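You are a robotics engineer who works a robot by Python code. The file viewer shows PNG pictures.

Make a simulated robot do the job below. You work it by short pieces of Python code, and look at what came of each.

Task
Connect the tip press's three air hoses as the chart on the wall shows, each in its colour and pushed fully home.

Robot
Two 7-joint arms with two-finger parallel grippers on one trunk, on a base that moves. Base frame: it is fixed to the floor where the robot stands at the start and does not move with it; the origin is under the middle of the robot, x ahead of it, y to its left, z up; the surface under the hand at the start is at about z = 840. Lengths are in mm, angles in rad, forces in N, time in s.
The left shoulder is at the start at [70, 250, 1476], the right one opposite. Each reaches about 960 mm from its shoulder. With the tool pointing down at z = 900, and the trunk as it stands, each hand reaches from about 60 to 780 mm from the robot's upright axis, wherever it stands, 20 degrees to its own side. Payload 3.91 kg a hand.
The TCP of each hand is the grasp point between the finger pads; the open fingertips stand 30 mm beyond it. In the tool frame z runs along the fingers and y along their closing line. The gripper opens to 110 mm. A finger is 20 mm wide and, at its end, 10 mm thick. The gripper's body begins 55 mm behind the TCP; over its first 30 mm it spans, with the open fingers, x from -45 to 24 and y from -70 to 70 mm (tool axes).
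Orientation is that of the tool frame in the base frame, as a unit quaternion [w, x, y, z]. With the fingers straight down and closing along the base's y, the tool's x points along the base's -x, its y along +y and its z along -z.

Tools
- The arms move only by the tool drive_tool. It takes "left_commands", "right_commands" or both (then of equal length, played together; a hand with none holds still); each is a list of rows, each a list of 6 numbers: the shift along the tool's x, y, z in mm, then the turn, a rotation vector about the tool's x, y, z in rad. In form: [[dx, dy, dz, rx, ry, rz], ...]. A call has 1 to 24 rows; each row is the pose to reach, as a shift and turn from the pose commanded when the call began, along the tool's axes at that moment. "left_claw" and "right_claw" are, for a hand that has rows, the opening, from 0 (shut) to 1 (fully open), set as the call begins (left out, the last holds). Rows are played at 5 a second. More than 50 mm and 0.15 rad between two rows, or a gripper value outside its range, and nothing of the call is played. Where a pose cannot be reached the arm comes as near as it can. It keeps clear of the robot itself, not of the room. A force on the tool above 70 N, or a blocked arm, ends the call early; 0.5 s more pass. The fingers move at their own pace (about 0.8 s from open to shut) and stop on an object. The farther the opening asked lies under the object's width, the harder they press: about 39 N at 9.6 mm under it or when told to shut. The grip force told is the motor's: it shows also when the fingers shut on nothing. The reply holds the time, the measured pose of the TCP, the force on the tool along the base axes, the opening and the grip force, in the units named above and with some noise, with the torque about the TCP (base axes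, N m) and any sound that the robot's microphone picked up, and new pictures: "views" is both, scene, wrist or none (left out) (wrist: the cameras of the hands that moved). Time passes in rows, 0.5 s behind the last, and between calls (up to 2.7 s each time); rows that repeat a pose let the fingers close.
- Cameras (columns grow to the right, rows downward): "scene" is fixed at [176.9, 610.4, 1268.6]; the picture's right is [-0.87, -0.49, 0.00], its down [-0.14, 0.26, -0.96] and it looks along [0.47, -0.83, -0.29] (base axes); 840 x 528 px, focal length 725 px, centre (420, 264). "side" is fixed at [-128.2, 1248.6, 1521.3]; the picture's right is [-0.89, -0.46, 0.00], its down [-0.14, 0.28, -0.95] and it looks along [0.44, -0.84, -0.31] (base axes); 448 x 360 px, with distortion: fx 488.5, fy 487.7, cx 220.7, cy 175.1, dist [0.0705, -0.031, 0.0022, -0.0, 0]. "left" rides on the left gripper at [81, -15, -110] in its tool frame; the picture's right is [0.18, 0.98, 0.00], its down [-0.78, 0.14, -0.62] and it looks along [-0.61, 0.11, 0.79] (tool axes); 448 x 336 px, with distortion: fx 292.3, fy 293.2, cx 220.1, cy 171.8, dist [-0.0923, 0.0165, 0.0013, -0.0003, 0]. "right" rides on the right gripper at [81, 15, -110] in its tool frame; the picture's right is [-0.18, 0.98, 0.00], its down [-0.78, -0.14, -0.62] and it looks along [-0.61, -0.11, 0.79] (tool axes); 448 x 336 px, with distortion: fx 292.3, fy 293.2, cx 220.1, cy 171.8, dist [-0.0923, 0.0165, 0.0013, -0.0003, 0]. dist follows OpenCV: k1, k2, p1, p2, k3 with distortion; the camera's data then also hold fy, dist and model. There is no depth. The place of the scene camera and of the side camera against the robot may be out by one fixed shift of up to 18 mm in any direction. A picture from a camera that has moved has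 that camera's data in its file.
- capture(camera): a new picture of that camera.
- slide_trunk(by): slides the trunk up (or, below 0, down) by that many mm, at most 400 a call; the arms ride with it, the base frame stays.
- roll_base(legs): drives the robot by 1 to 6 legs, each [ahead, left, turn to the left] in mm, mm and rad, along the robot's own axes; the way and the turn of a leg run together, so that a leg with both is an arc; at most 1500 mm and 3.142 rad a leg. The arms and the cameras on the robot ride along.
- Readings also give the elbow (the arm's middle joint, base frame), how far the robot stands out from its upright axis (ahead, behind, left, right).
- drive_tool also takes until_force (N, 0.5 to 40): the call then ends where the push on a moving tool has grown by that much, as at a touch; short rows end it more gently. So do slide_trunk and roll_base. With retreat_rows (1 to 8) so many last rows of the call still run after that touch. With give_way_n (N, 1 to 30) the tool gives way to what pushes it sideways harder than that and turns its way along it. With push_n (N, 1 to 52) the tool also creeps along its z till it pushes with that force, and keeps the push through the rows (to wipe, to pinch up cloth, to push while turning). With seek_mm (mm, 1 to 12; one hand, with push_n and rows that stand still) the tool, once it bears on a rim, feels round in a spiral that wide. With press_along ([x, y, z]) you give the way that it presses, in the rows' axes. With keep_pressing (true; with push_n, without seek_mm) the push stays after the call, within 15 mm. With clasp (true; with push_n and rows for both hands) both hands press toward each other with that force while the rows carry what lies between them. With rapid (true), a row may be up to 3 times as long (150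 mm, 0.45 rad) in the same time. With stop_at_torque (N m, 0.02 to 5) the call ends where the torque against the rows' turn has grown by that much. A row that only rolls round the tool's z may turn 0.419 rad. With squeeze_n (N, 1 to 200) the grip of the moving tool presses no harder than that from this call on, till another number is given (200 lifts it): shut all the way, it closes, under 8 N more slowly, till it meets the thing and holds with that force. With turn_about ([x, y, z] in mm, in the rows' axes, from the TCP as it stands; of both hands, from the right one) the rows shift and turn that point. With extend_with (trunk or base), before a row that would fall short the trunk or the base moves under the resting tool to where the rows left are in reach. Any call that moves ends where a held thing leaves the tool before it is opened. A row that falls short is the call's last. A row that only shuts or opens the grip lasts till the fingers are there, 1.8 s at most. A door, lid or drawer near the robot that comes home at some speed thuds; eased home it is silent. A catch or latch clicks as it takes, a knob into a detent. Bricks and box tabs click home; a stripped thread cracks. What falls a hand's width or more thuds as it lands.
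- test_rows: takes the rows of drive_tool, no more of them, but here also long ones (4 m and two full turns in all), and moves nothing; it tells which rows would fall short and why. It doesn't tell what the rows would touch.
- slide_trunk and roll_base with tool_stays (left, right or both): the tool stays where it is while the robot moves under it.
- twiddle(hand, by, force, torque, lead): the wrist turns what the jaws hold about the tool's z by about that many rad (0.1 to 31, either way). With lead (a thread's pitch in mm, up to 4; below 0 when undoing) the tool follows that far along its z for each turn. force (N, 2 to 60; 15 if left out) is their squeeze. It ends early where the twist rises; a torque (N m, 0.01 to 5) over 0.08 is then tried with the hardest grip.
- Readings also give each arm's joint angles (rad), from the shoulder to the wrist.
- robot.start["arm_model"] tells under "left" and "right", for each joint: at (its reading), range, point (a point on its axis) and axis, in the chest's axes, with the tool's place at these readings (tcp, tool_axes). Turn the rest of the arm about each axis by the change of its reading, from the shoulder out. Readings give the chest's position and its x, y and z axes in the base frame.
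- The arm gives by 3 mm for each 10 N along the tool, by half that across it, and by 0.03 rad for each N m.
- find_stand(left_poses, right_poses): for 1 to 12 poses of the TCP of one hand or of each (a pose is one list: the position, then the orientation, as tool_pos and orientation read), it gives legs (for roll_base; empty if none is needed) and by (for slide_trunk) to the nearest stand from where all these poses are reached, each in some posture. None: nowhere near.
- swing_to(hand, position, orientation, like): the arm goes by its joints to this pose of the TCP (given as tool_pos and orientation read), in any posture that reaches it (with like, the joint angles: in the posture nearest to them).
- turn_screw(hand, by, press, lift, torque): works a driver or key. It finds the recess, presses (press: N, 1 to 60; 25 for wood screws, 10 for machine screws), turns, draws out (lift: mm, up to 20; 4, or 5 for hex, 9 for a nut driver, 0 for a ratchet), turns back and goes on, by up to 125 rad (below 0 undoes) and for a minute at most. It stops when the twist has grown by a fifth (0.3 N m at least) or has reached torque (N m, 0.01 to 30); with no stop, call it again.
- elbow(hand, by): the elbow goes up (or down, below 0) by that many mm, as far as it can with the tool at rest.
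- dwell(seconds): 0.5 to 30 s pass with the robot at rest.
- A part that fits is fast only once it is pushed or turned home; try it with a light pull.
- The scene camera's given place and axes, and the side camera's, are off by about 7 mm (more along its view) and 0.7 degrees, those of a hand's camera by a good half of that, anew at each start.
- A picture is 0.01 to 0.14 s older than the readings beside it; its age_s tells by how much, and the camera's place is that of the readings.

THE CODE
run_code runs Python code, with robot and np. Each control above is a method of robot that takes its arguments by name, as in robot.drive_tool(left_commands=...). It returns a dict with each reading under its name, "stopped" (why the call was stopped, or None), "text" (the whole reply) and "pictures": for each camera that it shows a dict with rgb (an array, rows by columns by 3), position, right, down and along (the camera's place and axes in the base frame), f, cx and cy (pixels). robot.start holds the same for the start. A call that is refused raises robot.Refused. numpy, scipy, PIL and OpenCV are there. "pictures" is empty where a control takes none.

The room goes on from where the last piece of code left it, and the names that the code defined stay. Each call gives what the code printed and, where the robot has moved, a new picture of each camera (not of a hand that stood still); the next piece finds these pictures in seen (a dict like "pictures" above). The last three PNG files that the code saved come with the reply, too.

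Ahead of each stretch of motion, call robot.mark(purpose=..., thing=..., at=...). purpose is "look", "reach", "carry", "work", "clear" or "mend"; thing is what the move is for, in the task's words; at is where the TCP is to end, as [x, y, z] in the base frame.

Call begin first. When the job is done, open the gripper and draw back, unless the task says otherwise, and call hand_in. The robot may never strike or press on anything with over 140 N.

Request:
begin()

```text
The code runs in /workdir/runs/start0.
time_s: 0.0
left_tool_pos: [643.0, 133.0, 1221.0]
left_orientation: [-0.001, -0.002, 1.0, 0.0]
left_ft_force: [0.4, 0.2, 0.1]
left_moment: [-0.02, 0.01, -0.01]
left_width: 110.0
left_grip_force: 0.2
left_joint angles: [1.393, 0.524, -1.468, 1.531, 1.414, -1.576, 1.0]
left_elbow: [421.4, 434.2, 1415.8]
right_tool_pos: [484.5, -317.9, 998.3]
right_orientation: [-0.001, -0.001, 1.0, 0.0]
right_ft_force: [-0.3, -0.2, -0.1]
right_moment: [0.01, 0.0, -0.02]
right_width: 110.0
right_grip_force: 0.0
right_joint angles: [0.11, 0.41, -0.178, 1.82, 0.438, -1.833, 0.269]
right_elbow: [127.8, -406.2, 1115.9]
trunk travel left (down, up): [-911.0, 29.0]
robot x, y, heading: [0.2, 1.5, -0.003]
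stands out: [697.0, 290.0, 508.0, 482.0]
chest position: [3.7, -0.6, 1475.7]
chest axes: [[1.0, 0.0, -0.0036], [0.0, 1.0, 0.0003], [0.0036, -0.0003, 1.0]]
at 0 s; pictures: scene, right, left, side
```

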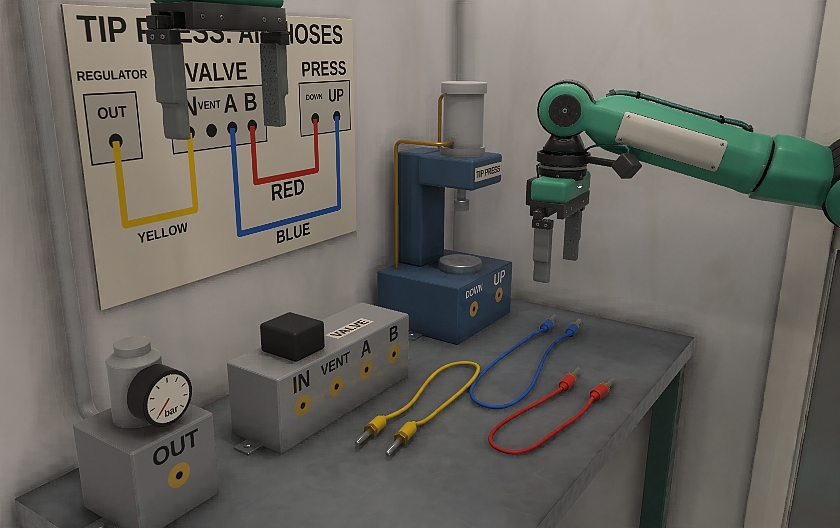

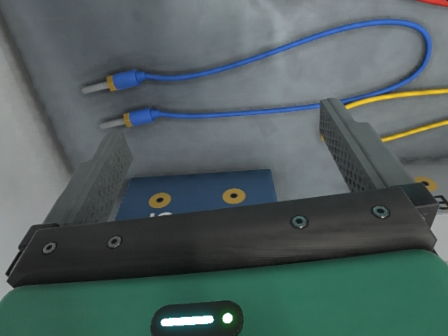

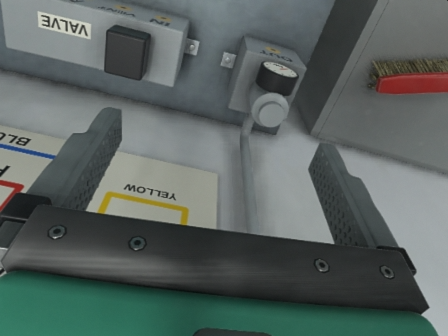

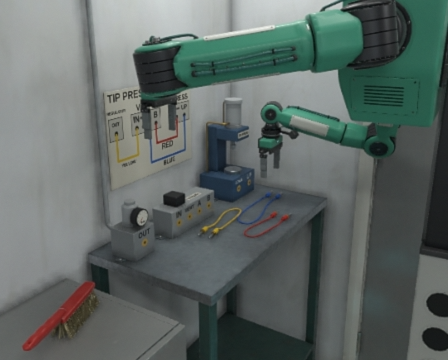

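```python
import numpy as np, cv2
from PIL import Image
S=robot.start
print(S.keys())
for k,v in S['pictures'].items():
    print(k,{a:(b if a!='rgb' else b.shape) for a,b in v.items()})
print(S['arm_model'])
def save(img,name,box=None,sc=3):
    im=Image.fromarray(img)
    if box: im=im.crop(box)
    im=im.resize((int(im.width*sc),int(im.height*sc)),Image.BICUBIC)
    im.save(name)
sc=S['pictures']['scene']['rgb']
save(sc,'a.png',(50,0,380,320),3)
save(sc,'b.png',(330,240,650,480),4)
save(sc,'c.png',(60,290,420,528),3)
```

```text
dict_keys(['stopped', 'text', 'time_s', 'left_tool_pos', 'left_orientation', 'left_ft_force', 'left_moment', 'left_width', 'left_grip_force', 'left_joint angles', 'left_elbow', 'right_tool_pos', 'right_orientation', 'right_ft_force', 'right_moment', 'right_width', 'right_grip_force', 'right_joint angles', 'right_elbow', 'trunk travel left (down, up)', 'robot x, y, heading', 'stands out', 'chest position', 'chest axes', 'pictures', 'arm_model'])
scene {'position': array([ 176.9,  610.4, 1268.6]), 'right': array([-0.8726, -0.4885,  0.    ]), 'down': array([-0.1431,  0.2557, -0.9561]), 'along': array([ 0.467 , -0.8343, -0.293 ]), 'f': 725.3, 'cx': 420.0, 'cy': 264.0, 'age_s': 0.081, 'rgb': (528, 840, 3)}
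right {'position': array([ 404.5, -303.5, 1108.8]), 'right': array([ 0.1773,  0.9842, -0.    ]), 'down': array([ 0.7767, -0.1399,  0.6141]), 'along': array([ 0.6043, -0.1088, -0.7893]), 'f': 292.3, 'cx': 220.1, 'cy': 171.8, 'fy': 293.2, 'dist': array([-0.0923,  0.0165,  0.0013, -0.0003,  0.    ]), 'model': 'radial', 'age_s': 0.05, 'rgb': (336, 448, 3)}
left {'position': array([ 562.4,  117. , 1332.9]), 'right': array([-1.796e-01,  9.837e-01,  9.000e-04]), 'down': array([0.7762, 0.1411, 0.6146]), 'along': array([ 0.6044,  0.1111, -0.7889]), 'f': 292.3, 'cx': 220.1, 'cy': 171.8, 'fy': 293.2, 'dist': array([-0.0923,  0.0165,  0.0013, -0.0003,  0.    ]), 'model': 'radial', 'age_s': 0.023, 'rgb': (336, 448, 3)}
side {'position': array([-128.2, 1248.6, 1521.3]), 'right': array([-0.888 , -0.4599,  0.    ]), 'down': array([-0.1439,  0.2778, -0.9498]), 'along': array([ 0.4368, -0.8434, -0.3129]), 'f': 488.5, 'cx': 220.7, 'cy': 175.1, 'fy': 487.7, 'dist': array([ 0.0705, -0.031 ,  0.0022, -0.    ,  0.    ]), 'model': 'radial', 'age_s': 0.085, 'rgb': (360, 448, 3)}
{'left': {'at': [1.39295, 0.5236, -1.46869, 1.53118, 1.41424, -1.57586, 1.00042], 'range': [[-1.15192, 2.96706], [-0.40143, 2.56563], [-2.56563, 2.56563], [0.03491, 2.51327], [-2.86234, 2.86234], [-2.00713, 2.00713], [-3.00197, 3.00197]], 'point': [[64.7, 174.8, 0.5], [64.7, 250.4, 0.5], [167.0, 310.4, -17.5], [416.0, 433.2, -59.3], [496.7, 344.2, -61.3], [632.7, 132.6, -59.2], [633.1, 132.6, -114.2]], 'axis': [[0.0, -1.0, 0.0003], [0.1734, 0.0003, 0.9849], [-0.8529, -0.4999, 0.1503], [-0.1223, -0.0886, -0.9885], [-0.5408, 0.8411, -0.0085], [-0.8411, -0.5409, -0.0052], [-0.0062, 0.0001, 1.0]], 'slides': [False, False, False, False, False, False, False], 'tcp': [633.9, 132.6, -249.2], 'tool_axes': [[-1.0, -0.0011, -0.0062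], [-0.0011, 1.0, -0.0001], [0.0062, -0.0001, -1.0]]}, 'right': {'at': [0.10926, 0.4105, -0.17872, 1.82038, 0.43773, -1.8326, 0.26878], 'range': [[-1.15192, 2.96706], [-0.40143, 2.56563], [-2.56563, 2.56563], [0.03491, 2.51327], [-2.86234, 2.86234], [-2.00713, 2.00713], [-3.00197, 3.00197]], 'point': [[64.7, -174.0, 0.6], [64.7, -249.6, 0.6], [77.0, -297.5, -108.7], [125.7, -406.1, -362.9], [242.6, -382.6, -349.1], [476.6, -318.1, -282.7], [476.9, -318.1, -337.7]], 'axis': [[0.0, -1.0, 0.0003], [-0.9936, 0.0, -0.1126], [0.1033, -0.3993, -0.911], [0.1323, -0.9022, 0.4105], [0.9298, 0.2565, 0.264], [0.2655, -0.9641, 0.0019], [0.0057, -0.0004, -1.0]], 'slides': [False, False, False, False, False, False, False], 'tcp': [477.7, -318.2, -472.7], 'tool_axes': [[-1.0, 0.0002, -0.0057], [0.0002, 1.0, -0.0004], [0.0057, -0.0004, -1.0]]}}
at 0 s; pictures: a.png, b.png, c.png
```

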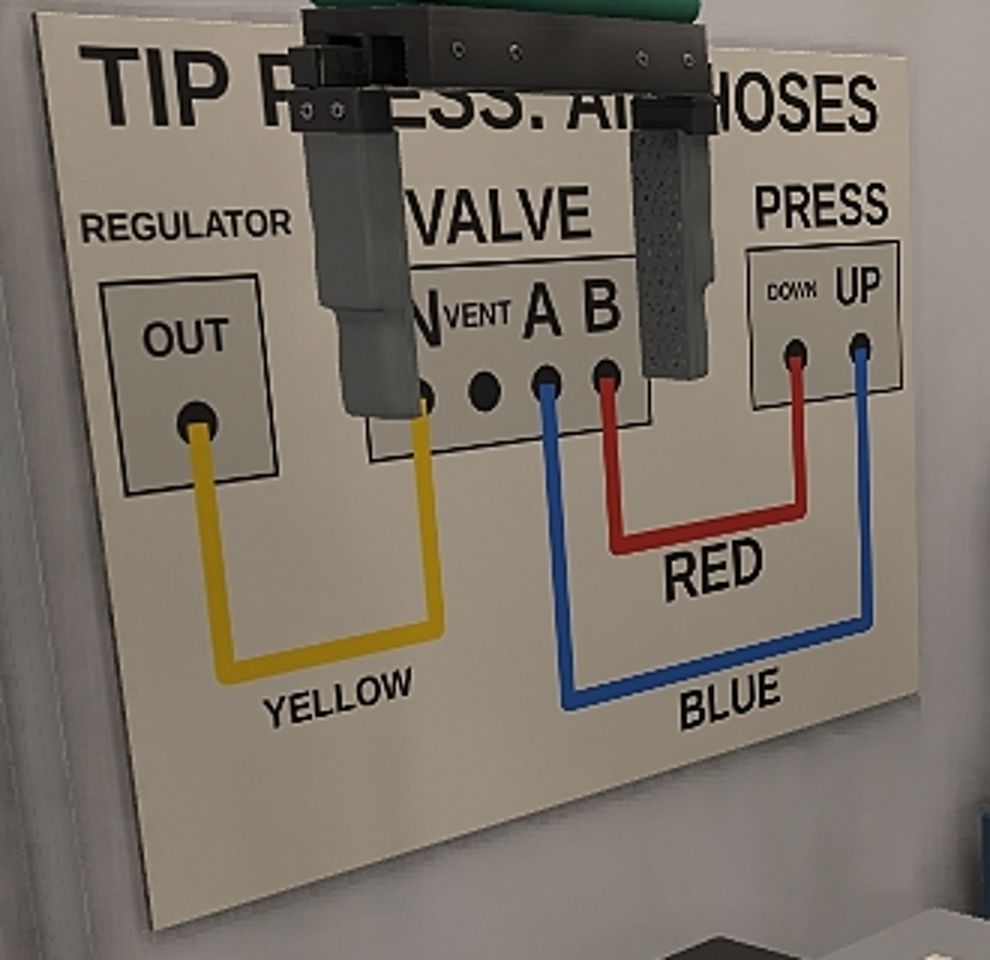

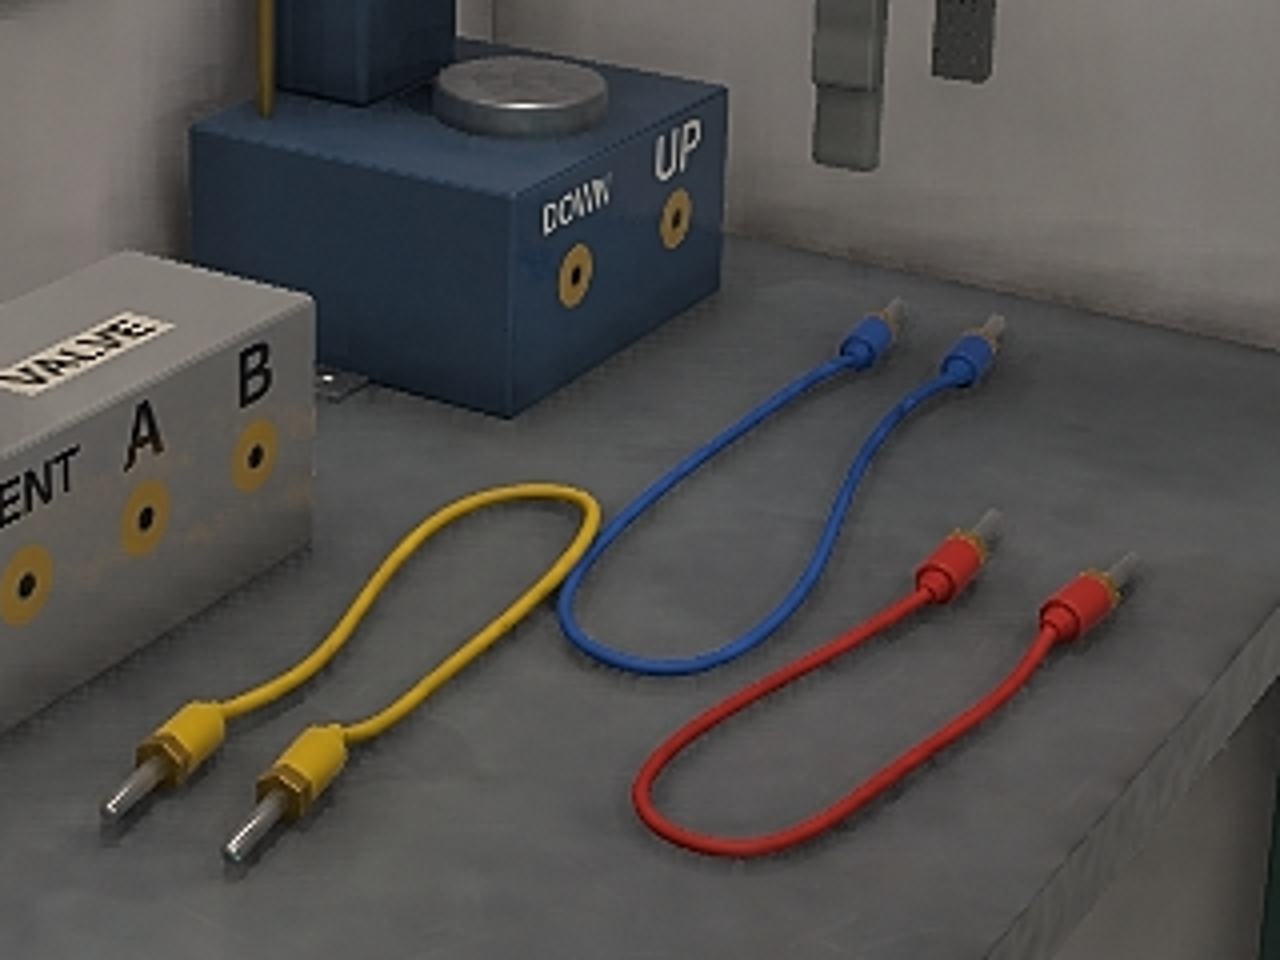

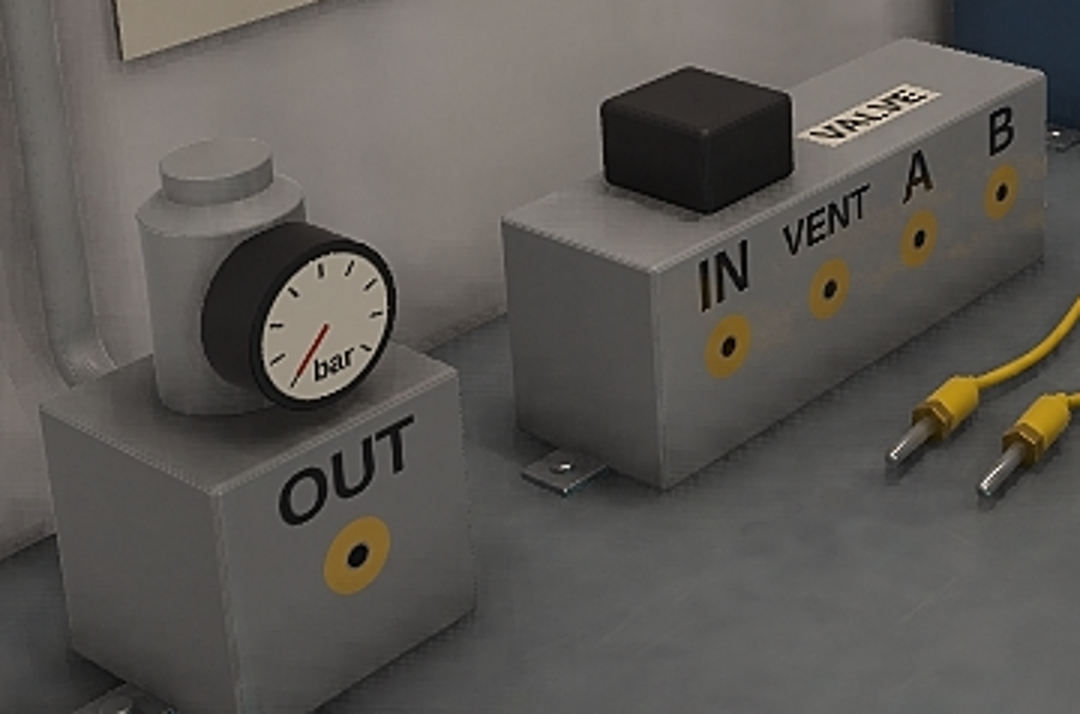

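```python
P0=S['pictures']
def ray(c,u,v):
    fx=c['f']; fy=c.get('fy',fx)
    if 'dist' in c:
        K=np.array([[fx,0,c['cx']],[0,fy,c['cy']],[0,0,1.]])
        p=cv2.undistortPointsIter(np.array([[[u,v]]],float),K,np.array(c['dist'],float),None,None,(3,100,1e-9))[0,0]
    else: p=np.array([(u-c['cx'])/fx,(v-c['cy'])/fy])
    d=np.array(c['along'])+p[0]*np.array(c['right'])+p[1]*np.array(c['down'])
    return np.array(c['position'],float),d/np.linalg.norm(d)
def proj(c,P):
    P=np.atleast_2d(np.array(P,float))-c['position']
    x=P@c['right'];y=P@c['down'];z=P@c['along']
    x=x/z;y=y/z
    if 'dist' in c:
        k1,k2,p1,p2,k3=c['dist'];r2=x*x+y*y
        g=1+k1*r2+k2*r2*r2+k3*r2**3
        x,y=x*g+2*p1*x*y+p2*(r2+2*x*x),y*g+p1*(r2+2*y*y)+2*p2*x*y
    return np.squeeze(np.c_[c['cx']+c['f']*x,c['cy']+c.get('fy',c['f'])*y])
def onpl(c,u,v,ax,val):
    o,d=ray(c,u,v); return o+d*(val-o[ax])/d[ax]
def tri(obs):
    A=np.zeros((3,3));b=np.zeros(3);R=[]
    for c,u,v in obs:
        o,d=ray(c,u,v);M=np.eye(3)-np.outer(d,d);A+=M;b+=M@o;R.append((o,M))
    p=np.linalg.solve(A,b)
    return p,[round(float(np.linalg.norm(M@(p-o))),1) for o,M in R]
np.set_printoptions(precision=2,suppress=True,linewidth=160)
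def avg(cam,n=6):
    ims=[robot.capture(camera=cam)['pictures'][cam] for i in range(n)]
    c=dict(ims[-1]); c['rgb']=np.mean([i['rgb'].astype(float) for i in ims],0).round().astype(np.uint8)
    return c
P1={k:avg(k) for k in ['scene','side','left','right']}
save(P1['right']['rgb'],'a.png',None,3)
save(P1['left']['rgb'],'b.png',(0,0,448,170),3)
save(P1['side']['rgb'],'c.png',(90,150,330,310),6)
```

```text
at 0 s; pictures: a.png, b.png, c.png
```

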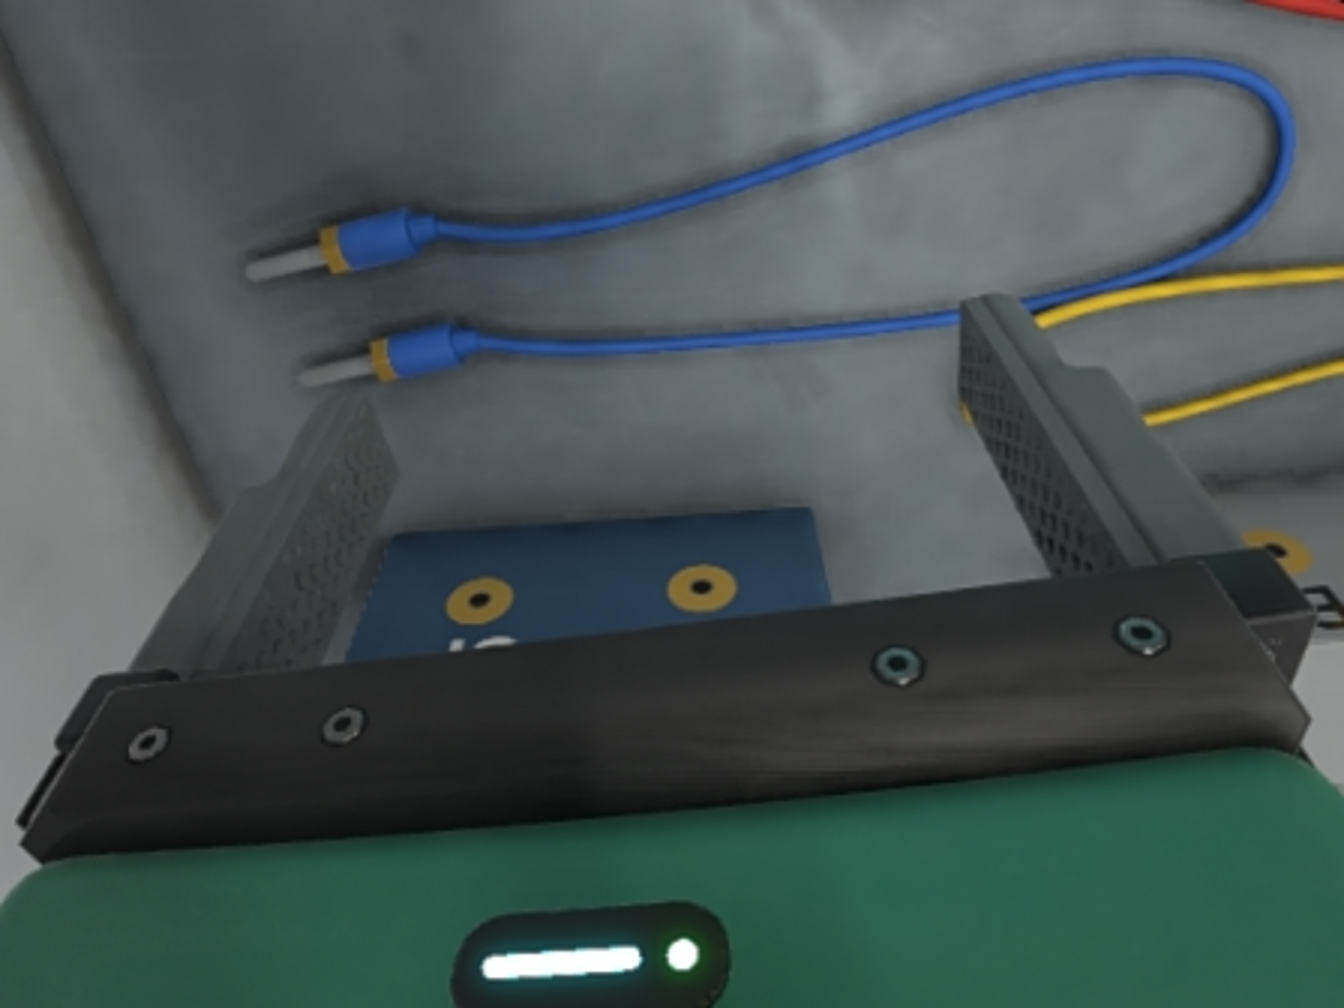

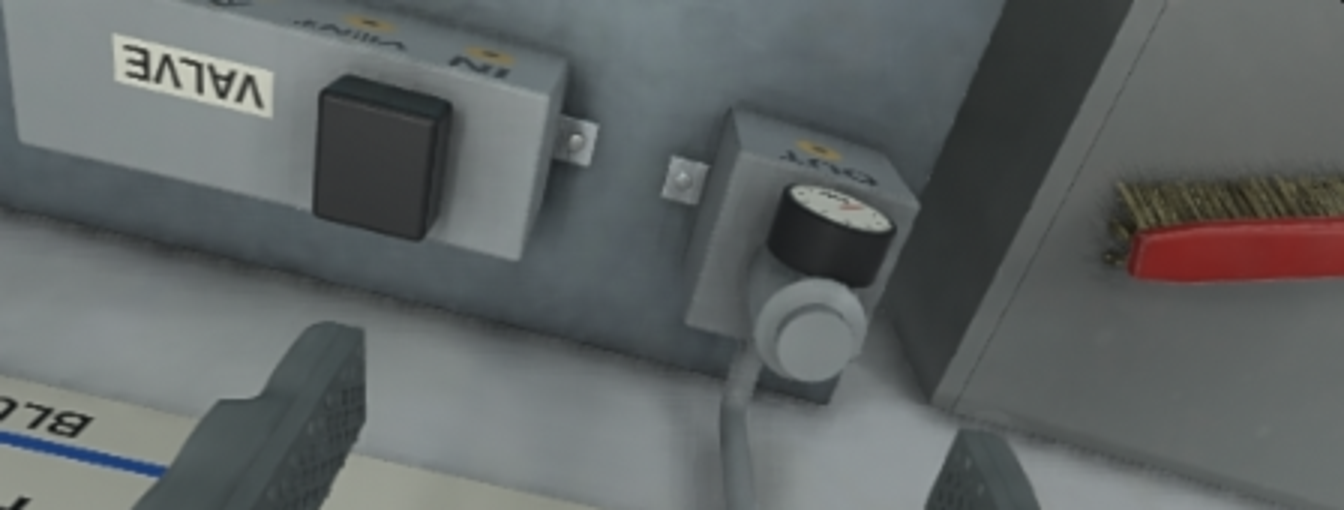

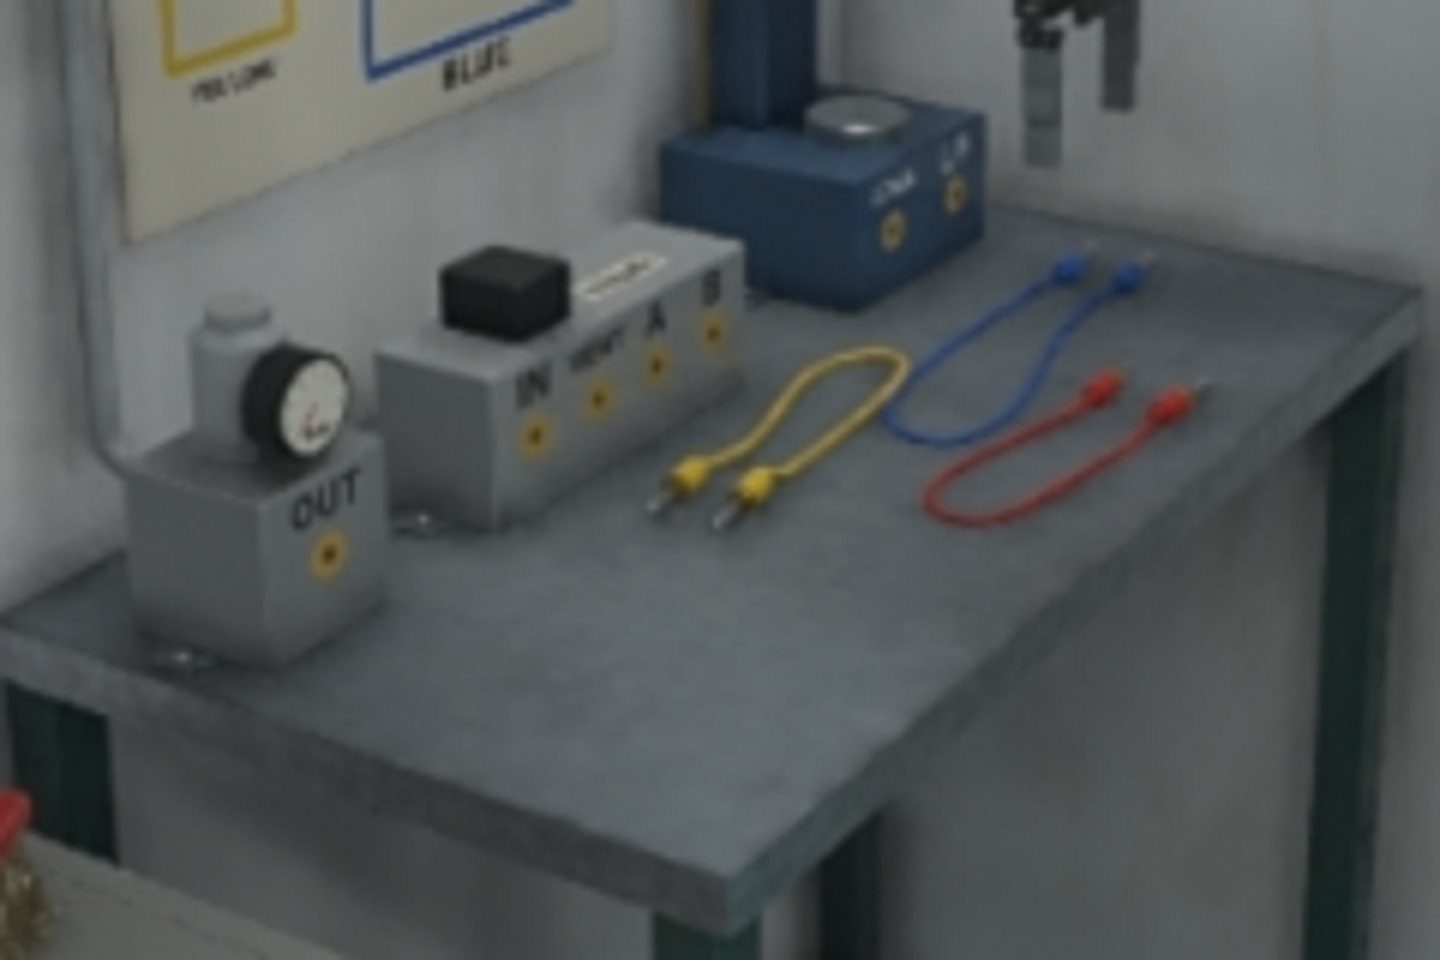

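```python
sc,sd,L,R=P1['scene'],P1['side'],P1['left'],P1['right']
o_sc={'OUT':(179,475),'IN':(302.7,405.3),'VENT':(336.3,386.3),'A':(366.3,369.3),'B':(393.7,353.7),'DOWN':(473.75,308.75),'UP':(499,294.5),
'b1tip':(330+1000/4,240+316/4),'b2tip':(330+899/4,240+299/4),'pressBL':(330+513/4,240+417/4),'pressBR':(330+720/4,240+290/4),
'valveTL':(60+655/3,290+272/3),'valveTLb':(60+502/3,290+219/3),'valveTRb':(60+908/3,290+40/3),'regTL':(60+217/3,290+492/3),'regTR':(60+457/3,290+371/3),'valveBL':(60+665/3,290+489/3)}
f6=lambda x,y:(90+x/6,150+y/6)
o_sd={'OUT':f6(328,554),'IN':f6(535,436),'VENT':f6(598,399),'A':f6(657,365),'B':f6(713,333),'DOWN':f6(892,231),'UP':f6(955,194),'pressBL':f6(858,311),'valveTL':f6(494,379),'regTL':f6(266,503),'valveBL':f6(497,532)}
f3=lambda x,y:(x/3,y/3)
o_R={'UP':f3(479,599),'DOWN':f3(702,587),'B':f3(1275,551),'b1tip':f3(246,272),'b2tip':f3(300,381),'pressBL':f3(811,507),'pressBR':f3(393,534)}
o_L={'OUT':f3(820,151),'IN':f3(490,54),'VENT':f3(370,23),'valveTL':f3(546,95),'valveTLb':f3(519,260),'valveTRb':f3(19,141),'regTL':f3(919,205),'regTR':f3(738,152),'valveBL':f3(569,60)}
for k in o_sc:
    obs=[(sc,*o_sc[k])]+[(c,*o[k]) for c,o in ((R,o_R),(L,o_L)) if k in o]
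    if len(obs)>1: print(k,*tri(obs))
    if k in o_sd: print('     side',*tri([(sc,*o_sc[k]),(sd,*o_sd[k])]))
```

```text
OUT [660.95 212.85 887.16] [5.6, 5.6]
     side [648.73 217.97 896.19] [3.4, 3.4]
IN [645.78  49.   885.32] [5.5, 5.5]
     side [626.55  66.88 902.2 ] [3.9, 3.9]
VENT [641.16  -7.71 884.35] [5.6, 5.6]
     side [614.27  23.17 908.57] [4.2, 4.2]
     side [599.52 -14.41 916.98] [4.3, 4.3]
B [ 628.48 -125.23  884.05] [1.2, 1.2]
     side [580.62 -42.93 928.97] [4.3, 4.3]
DOWN [ 608.78 -325.83  883.76] [1.1, 1.1]
     side [ 284.51  372.94 1172.  ] [1.8, 1.8]
UP [ 600.97 -403.91  883.67] [0.9, 0.9]
     side [ 504.97 -179.55  975.26] [6.5, 6.5]
b1tip [ 482.54 -451.65  848.1 ] [2.1, 2.1]
b2tip [ 523.24 -450.31  848.21] [1.6, 1.6]
pressBL [ 613.36 -282.81  841.34] [1.7, 1.7]
     side [ 442.59   67.29 1008.07] [1.0, 1.0]
pressBR [ 598.89 -446.9   839.52] [1.7, 1.7]
valveTL [650.25  80.7  928.05] [5.2, 5.2]
     side [631.49  96.57 943.38] [4.3, 4.3]
valveTLb [726.22  76.22 930.11] [5.5, 5.5]
valveTRb [ 706.3  -162.16  925.58] [6.2, 6.2]
regTL [665.57 254.98 930.99] [5.4, 5.4]
     side [650.1  261.5  940.79] [3.1, 3.1]
regTR [658.72 167.67 929.28] [5.4, 5.4]
valveBL [650.19  83.26 842.79] [5.6, 5.6]
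     side [626.78 104.55 864.21] [3.5, 3.5]
at 0 s; pictures: none, as the robot has not moved
```

```python
from scipy.spatial.transform import Rotation as Rot
def q2R(q): return Rot.from_quat([q[1],q[2],q[3],q[0]]).as_matrix()
def R2q(M):
    q=Rot.from_matrix(M).as_quat(); return [float(q[3]),float(q[0]),float(q[1]),float(q[2])]
r0=robot.capture(camera='right'); print(r0['text']); print(r0.keys()); print(repr(r0['pictures']['right']['position']), r0.get('right_tool_pos'))
def overlay(c,pts,name,box=None,s=3,col=(255,0,0)):
    img=c['rgb']
    if box is None: box=(0,0,img.shape[1],img.shape[0])
    im=np.array(Image.fromarray(img).crop(box).resize((int((box[2]-box[0])*s),int((box[3]-box[1])*s)),Image.BICUBIC))
    for p in pts:
        u,v=proj(c,p); x=int(round((u-box[0])*s));y=int(round((v-box[1])*s))
        cv2.drawMarker(im,(x,y),col,cv2.MARKER_CROSS,9,1)
    Image.fromarray(im).save(name); return im
def fpts(pos,q,w=110):
    Rm=q2R(q); return [np.array(pos)+Rm@np.array([x,s*y,z]) for x in(-10,10) for s in(-1,1) for y in (w/2,w/2+10) for z in (30,)]
pr=fpts(S['right_tool_pos'],S['right_orientation']); pl=fpts(S['left_tool_pos'],S['left_orientation'])
a=overlay(R,pr,'a.png',(60,60,400,200),4)
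b=overlay(L,pl,'b.png',(40,80,380,220),4)
Image.fromarray(np.vstack([a,b])).save('a.png')
a=overlay(sc,pr,'b.png',(500,180,620,300),6); b=overlay(sc,pl,'b.png',(140,20,300,140),6)
Image.fromarray(np.hstack([a,b])).save('b.png')
save(R['rgb'],'c.png',(70,55,170,140),12)
```

```text
taken
dict_keys(['stopped', 'text', 'taken', 'pictures'])
array([ 404.5, -303.5, 1108.8]) None
at 0 s; pictures: a.png, b.png, c.png
```

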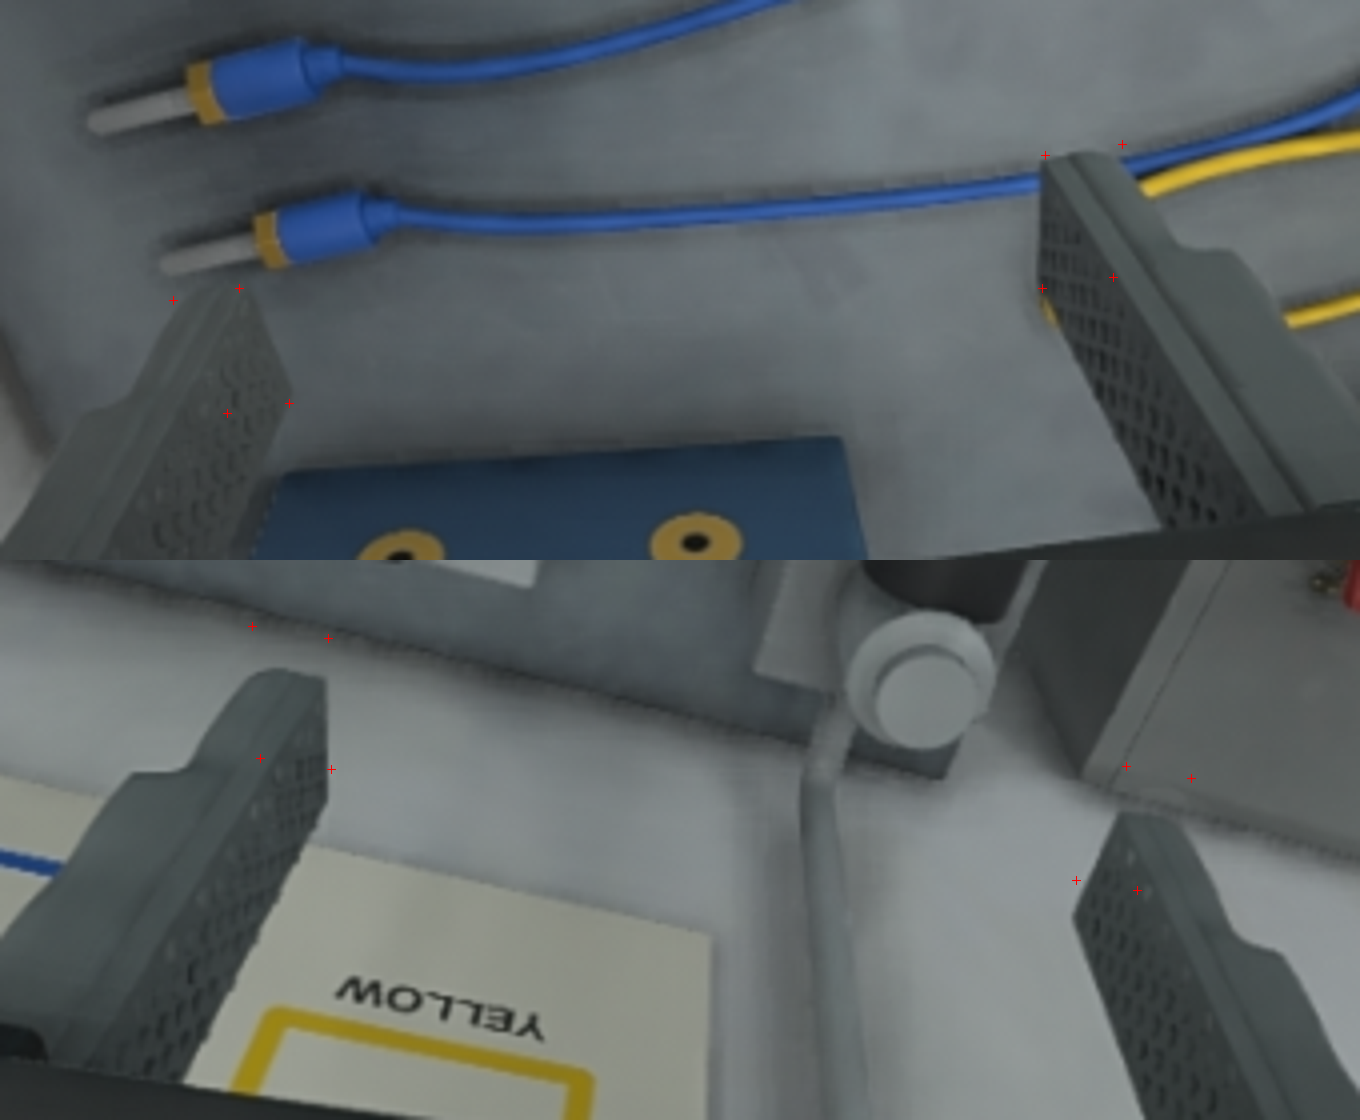

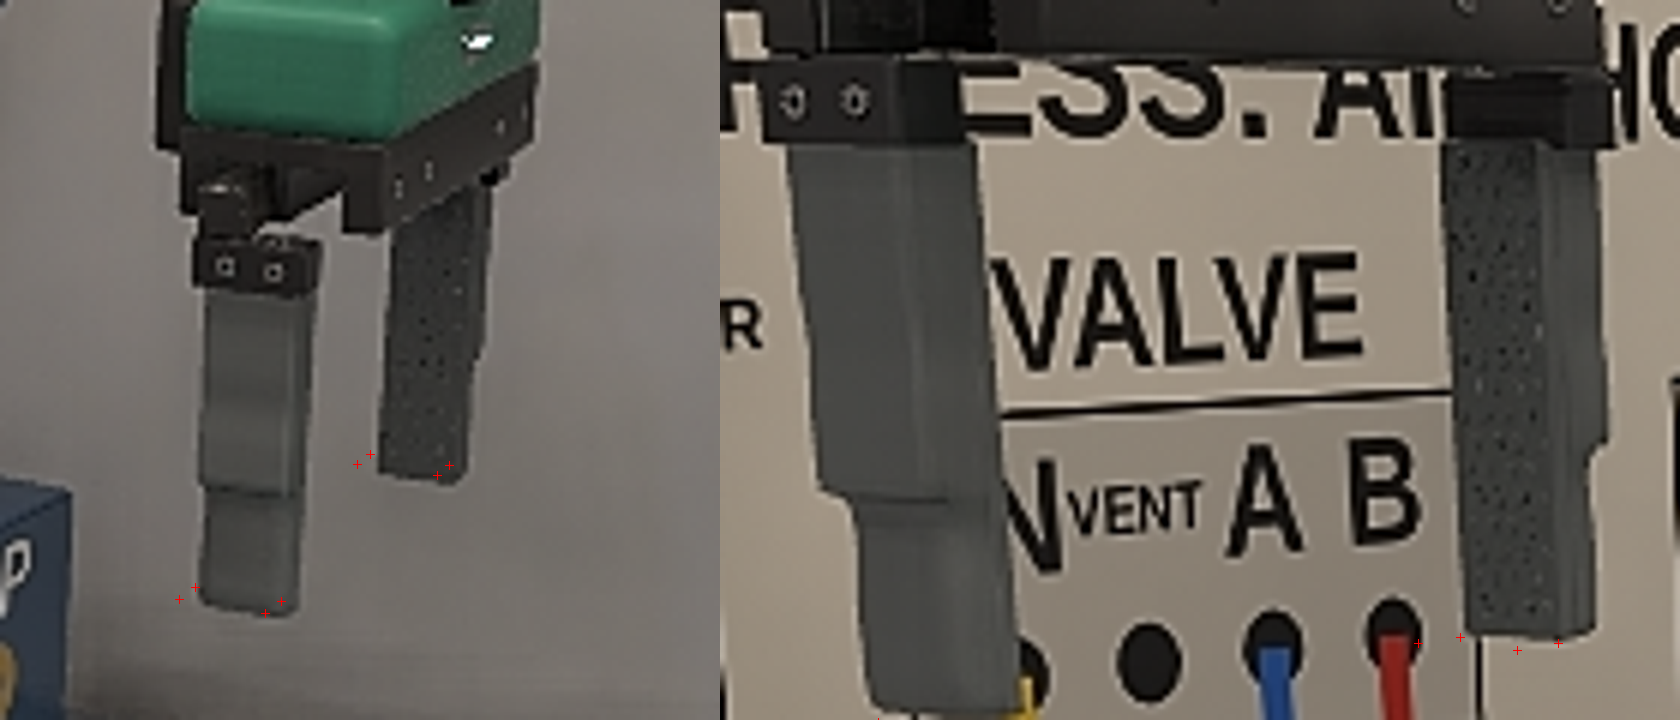

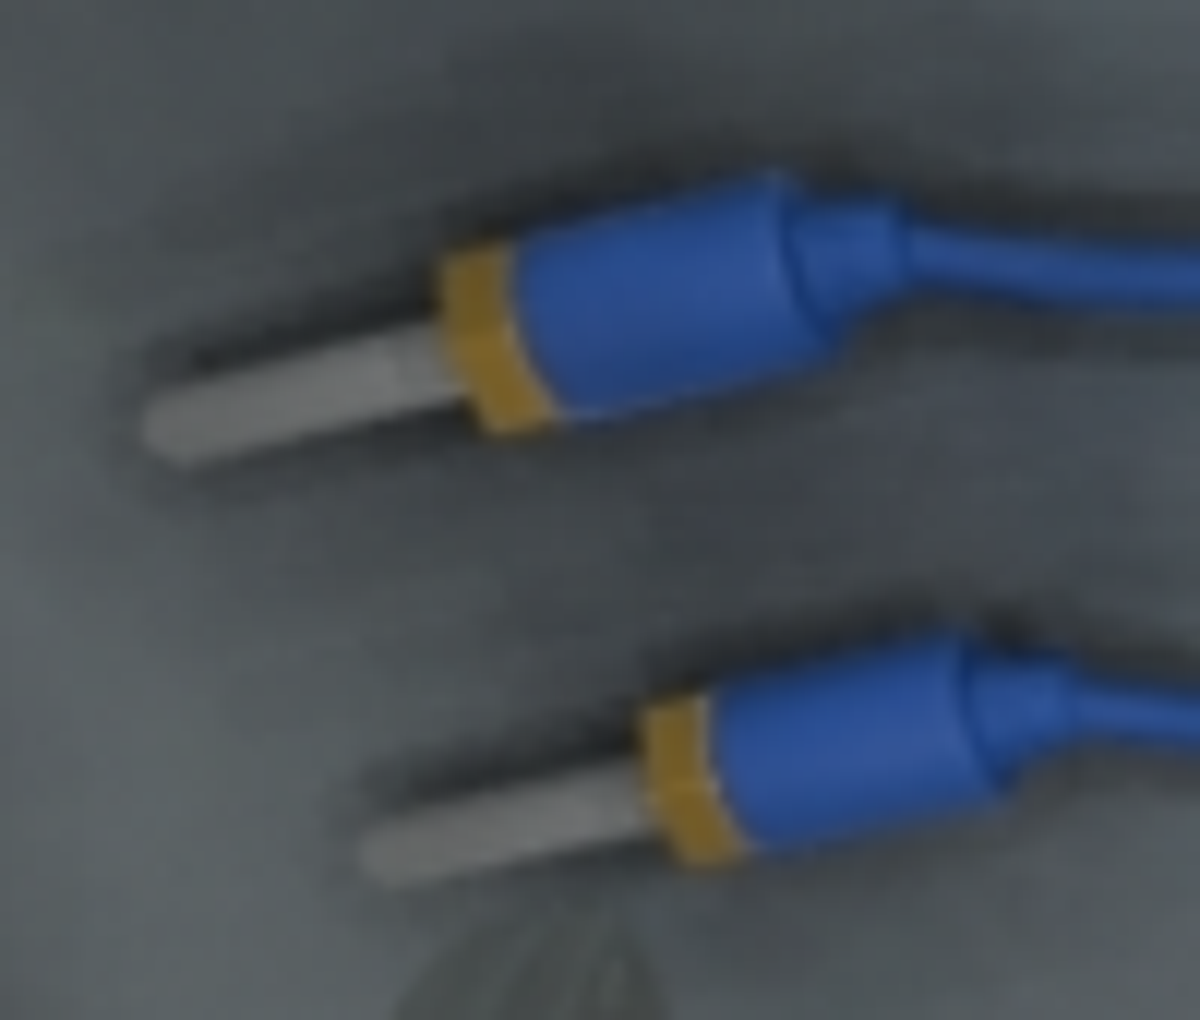

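```python
from scipy.optimize import least_squares
CAMS=['scene','side','left','right']
corr={k:np.zeros(6) for k in CAMS}
def cc(c,name,x=None):
    x=corr[name] if x is None else x
    M=np.c_[c['right'],c['down'],c['along']]
    U,_,Vt=np.linalg.svd(M); M=U@Vt
    M2=M@Rot.from_rotvec(x[3:]/1000).as_matrix()
    d=dict(c); d['position']=np.array(c['position'])+M@x[:3]; d['right'],d['down'],d['along']=M2.T
    return d
OBS=[] # (camname, camdict, key or xyz, u,v, sigma)
for nm,c,o,s in (('scene',sc,o_sc,.5),('side',sd,o_sd,.5),('right',R,o_R,.6),('left',L,o_L,.7)):
    for k,(u,v) in o.items(): OBS.append((nm,c,k,u,v,s*(1 if k.isupper() else 1.8)))
def T(pos,q,p): return np.array(pos)+q2R(q)@np.array(p,float)
rp,rq,lp,lq=S['right_tool_pos'],S['right_orientation'],S['left_tool_pos'],S['left_orientation']
for p,(x,y) in (((10,55,30),(1043,160)),((-10,55,30),(1038,291)),((10,-55,30),(247,286)),((-10,-55,30),(291,388))):
    OBS.append(('right',R,T(rp,rq,p),60+x/4,60+y/4,1.5))
for p,(x,y) in (((10,-55,30),(325,119)),((-10,-55,30),(328,240)),((10,55,30),(1120,253)),((-10,55,30),(1073,357))):
    OBS.append(('left',L,T(lp,lq,p),40+x/4,80+y/4,1.5))
for p,(x,y) in (((-10,-55,30),(378,476)),((10,-55,30),(460,486)),((-10,65,30),(198,606)),((10,65,30),(285,616))):
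    OBS.append(('scene',sc,T(rp,rq,p),500+x/6,180+y/6,1.2))
for p,(x,y) in (((-10,-55,30),(746,634)),((10,-55,30),(845,640)),((-10,65,30),(148,708))):
    OBS.append(('scene',sc,T(lp,lq,p),140+x/6,20+y/6,1.5))
PTS={}
for k in o_sc:
    ob=[(c,u,v) for nm,c,kk,u,v,s in OBS if isinstance(kk,str) and kk==k and nm!='side']
    PTS[k]=tri(ob)[0] if len(ob)>1 else onpl(*ob[0],2,885)
PORTS=['OUT','IN','VENT','A','B','DOWN','UP']
def bundle(verbose=True):
    keys=list(PTS)
    x0=np.r_[np.concatenate([corr[k] for k in CAMS]),np.concatenate([PTS[k] for k in keys])]
    def f(x):
        co={k:x[6*i:6*i+6] for i,k in enumerate(CAMS)}; pt={k:x[24+3*i:27+3*i] for i,k in enumerate(keys)}
        r=[];cache={}
        for nm,c,k,u,v,s in OBS:
            if id(c) not in cache: cache[id(c)]=cc(c,nm,co[nm])
            r+=list((proj(cache[id(c)],pt[k] if isinstance(k,str) else k)-(u,v))/s)
        for k in CAMS:
            a,b=(10,9) if k in('scene','side') else (3,6)
            r+=list(co[k][:3]/a)+list(co[k][3:]/b)
        zs=np.array([pt[k][2] for k in PORTS]); r+=list((zs-zs.mean())/0.7)
        r+=list((pt['IN']-2*pt['VENT']+pt['A'])/0.2)+list((pt['VENT']-2*pt['A']+pt['B'])/0.2)
        r+=[(pt['pressBL'][2]-pt['valveBL'][2])/1,(pt['pressBL'][2]-pt['pressBR'][2])/1]
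        return np.array(r)
    s=least_squares(f,x0,loss='soft_l1',f_scale=2)
    for i,k in enumerate(CAMS): corr[k]=s.x[6*i:6*i+6]
    for i,k in enumerate(keys): PTS[k]=s.x[24+3*i:27+3*i]
    if verbose:
        print({k:v.round(1).tolist() for k,v in corr.items()}); r=f(s.x); print('rms',np.sqrt(np.mean(r**2)))
        for i,o in enumerate(OBS):
            if np.hypot(*r[2*i:2*i+2])>2: print('  res',o[0],o[2],r[2*i:2*i+2]*o[5])
        for k in keys: print(k,PTS[k])
bundle()
```

```text
{'scene': [-5.0, 2.9, -2.7, 2.8, -0.3, -8.8], 'side': [-2.9, 4.1, -4.0, -4.4, 0.1, -0.4], 'left': [1.5, -4.3, -0.7, 6.7, -5.0, -6.5], 'right': [-0.3, 0.2, -2.1, -2.7, 1.8, -7.9]}
rms 0.3679641816021575
OUT [658.94 213.52 882.89]
IN [644.23  49.14 883.08]
VENT [639.75  -7.77 883.  ]
A [635.27 -64.7  882.93]
B [ 630.79 -121.63  882.87]
DOWN [ 612.86 -325.55  882.83]
UP [ 605.56 -405.13  882.92]
b1tip [ 485.45 -452.75  849.13]
b2tip [ 526.6  -451.84  848.48]
pressBL [ 616.73 -282.11  840.2 ]
pressBR [ 602.76 -447.81  839.98]
valveTL [648.78  81.39 925.76]
valveTLb [725.46  76.71 926.28]
valveTRb [ 704.51 -160.43  926.23]
regTL [663.41 256.44 926.43]
regTR [657.16 168.55 925.52]
valveBL [648.28  83.09 840.21]
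at 0 s; pictures: none, as the robot has not moved
```

```python
def topview(c,name,z,xr,yr,s=3,grid=50):
    c=cc(c,name)
    xs=np.arange(xr[1],xr[0],-1/s); ys=np.arange(yr[1],yr[0],-1/s)
    X,Y=np.meshgrid(xs,ys,indexing='ij')
    uv=proj(c,np.c_[X.ravel(),Y.ravel(),np.full(X.size,z)]).reshape(*X.shape,2).astype(np.float32)-0.5
    im=cv2.remap(c['rgb'],uv[...,0],uv[...,1],cv2.INTER_CUBIC)
    if grid:
        ov=im.copy()
        for x in np.arange(np.ceil(xr[0]/grid)*grid,xr[1],grid):
            r=int(round((xr[1]-x)*s)); cv2.line(ov,(0,r),(im.shape[1],r),(255,255,255),1); cv2.putText(im,str(int(x)),(2,r-2),0,0.45,(0,255,0),1)
        for y in np.arange(np.ceil(yr[0]/grid)*grid,yr[1],grid):
            r=int(round((yr[1]-y)*s)); cv2.line(ov,(r,0),(r,im.shape[0]),(255,255,255),1); cv2.putText(im,str(int(y)),(r+2,12),0,0.45,(0,255,0),1)
        im=cv2.addWeighted(im,0.75,ov,0.25,0)
    return im
Image.fromarray(topview(sc,'scene',847,(280,720),(-600,280),1.8)).save('a.png')
Image.fromarray(topview(R,'right',848.5,(460,560),(-470,-360),10,10)).save('b.png')
cs=cc(sc,'scene')
f4=lambda x,y:(330+x/4,240+y/4)
for k,(t,b) in {'yW':((108,812),(222,711)),'yR':((230,856),(345,735)),'rW':((995,512),(928,590)),'rR':((1131,555),(1054,630)),'bW':((899,299),(850,358)),'bR':((1000,316),(953,378))}.items():
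    a=onpl(cs,*f4(*t),2,848.5); b=onpl(cs,*f4(*b),2,848.5); print(k,a,b,np.linalg.norm(a-b),np.degrees(np.arctan2(*(a-b)[1::-1])))
```

```text
yW [581.28  36.41 848.5 ] [584.07 -26.77 848.5 ] 63.23554907126119 92.52460673082115
yR [540.73  38.54 848.5 ] [546.12 -32.71 848.5 ] 71.45653848629662 94.32271026426548
rW [ 430.65 -274.4   848.5 ] [ 431.15 -206.62  848.5 ] 67.78120937793993 -90.42135819506187
rR [ 381.82 -264.85  848.5 ] [ 388.29 -200.    848.5 ] 65.16481085400662 -95.69746755978778
bW [ 526.8  -451.91  848.5 ] [ 521.67 -381.28  848.5 ] 70.81633700271207 -85.84979961907935
bR [ 485.55 -454.29  848.5 ] [ 481.02 -382.03  848.5 ] 72.39830229123623 -86.40611676319153
at 0 s; pictures: a.png, b.png
```

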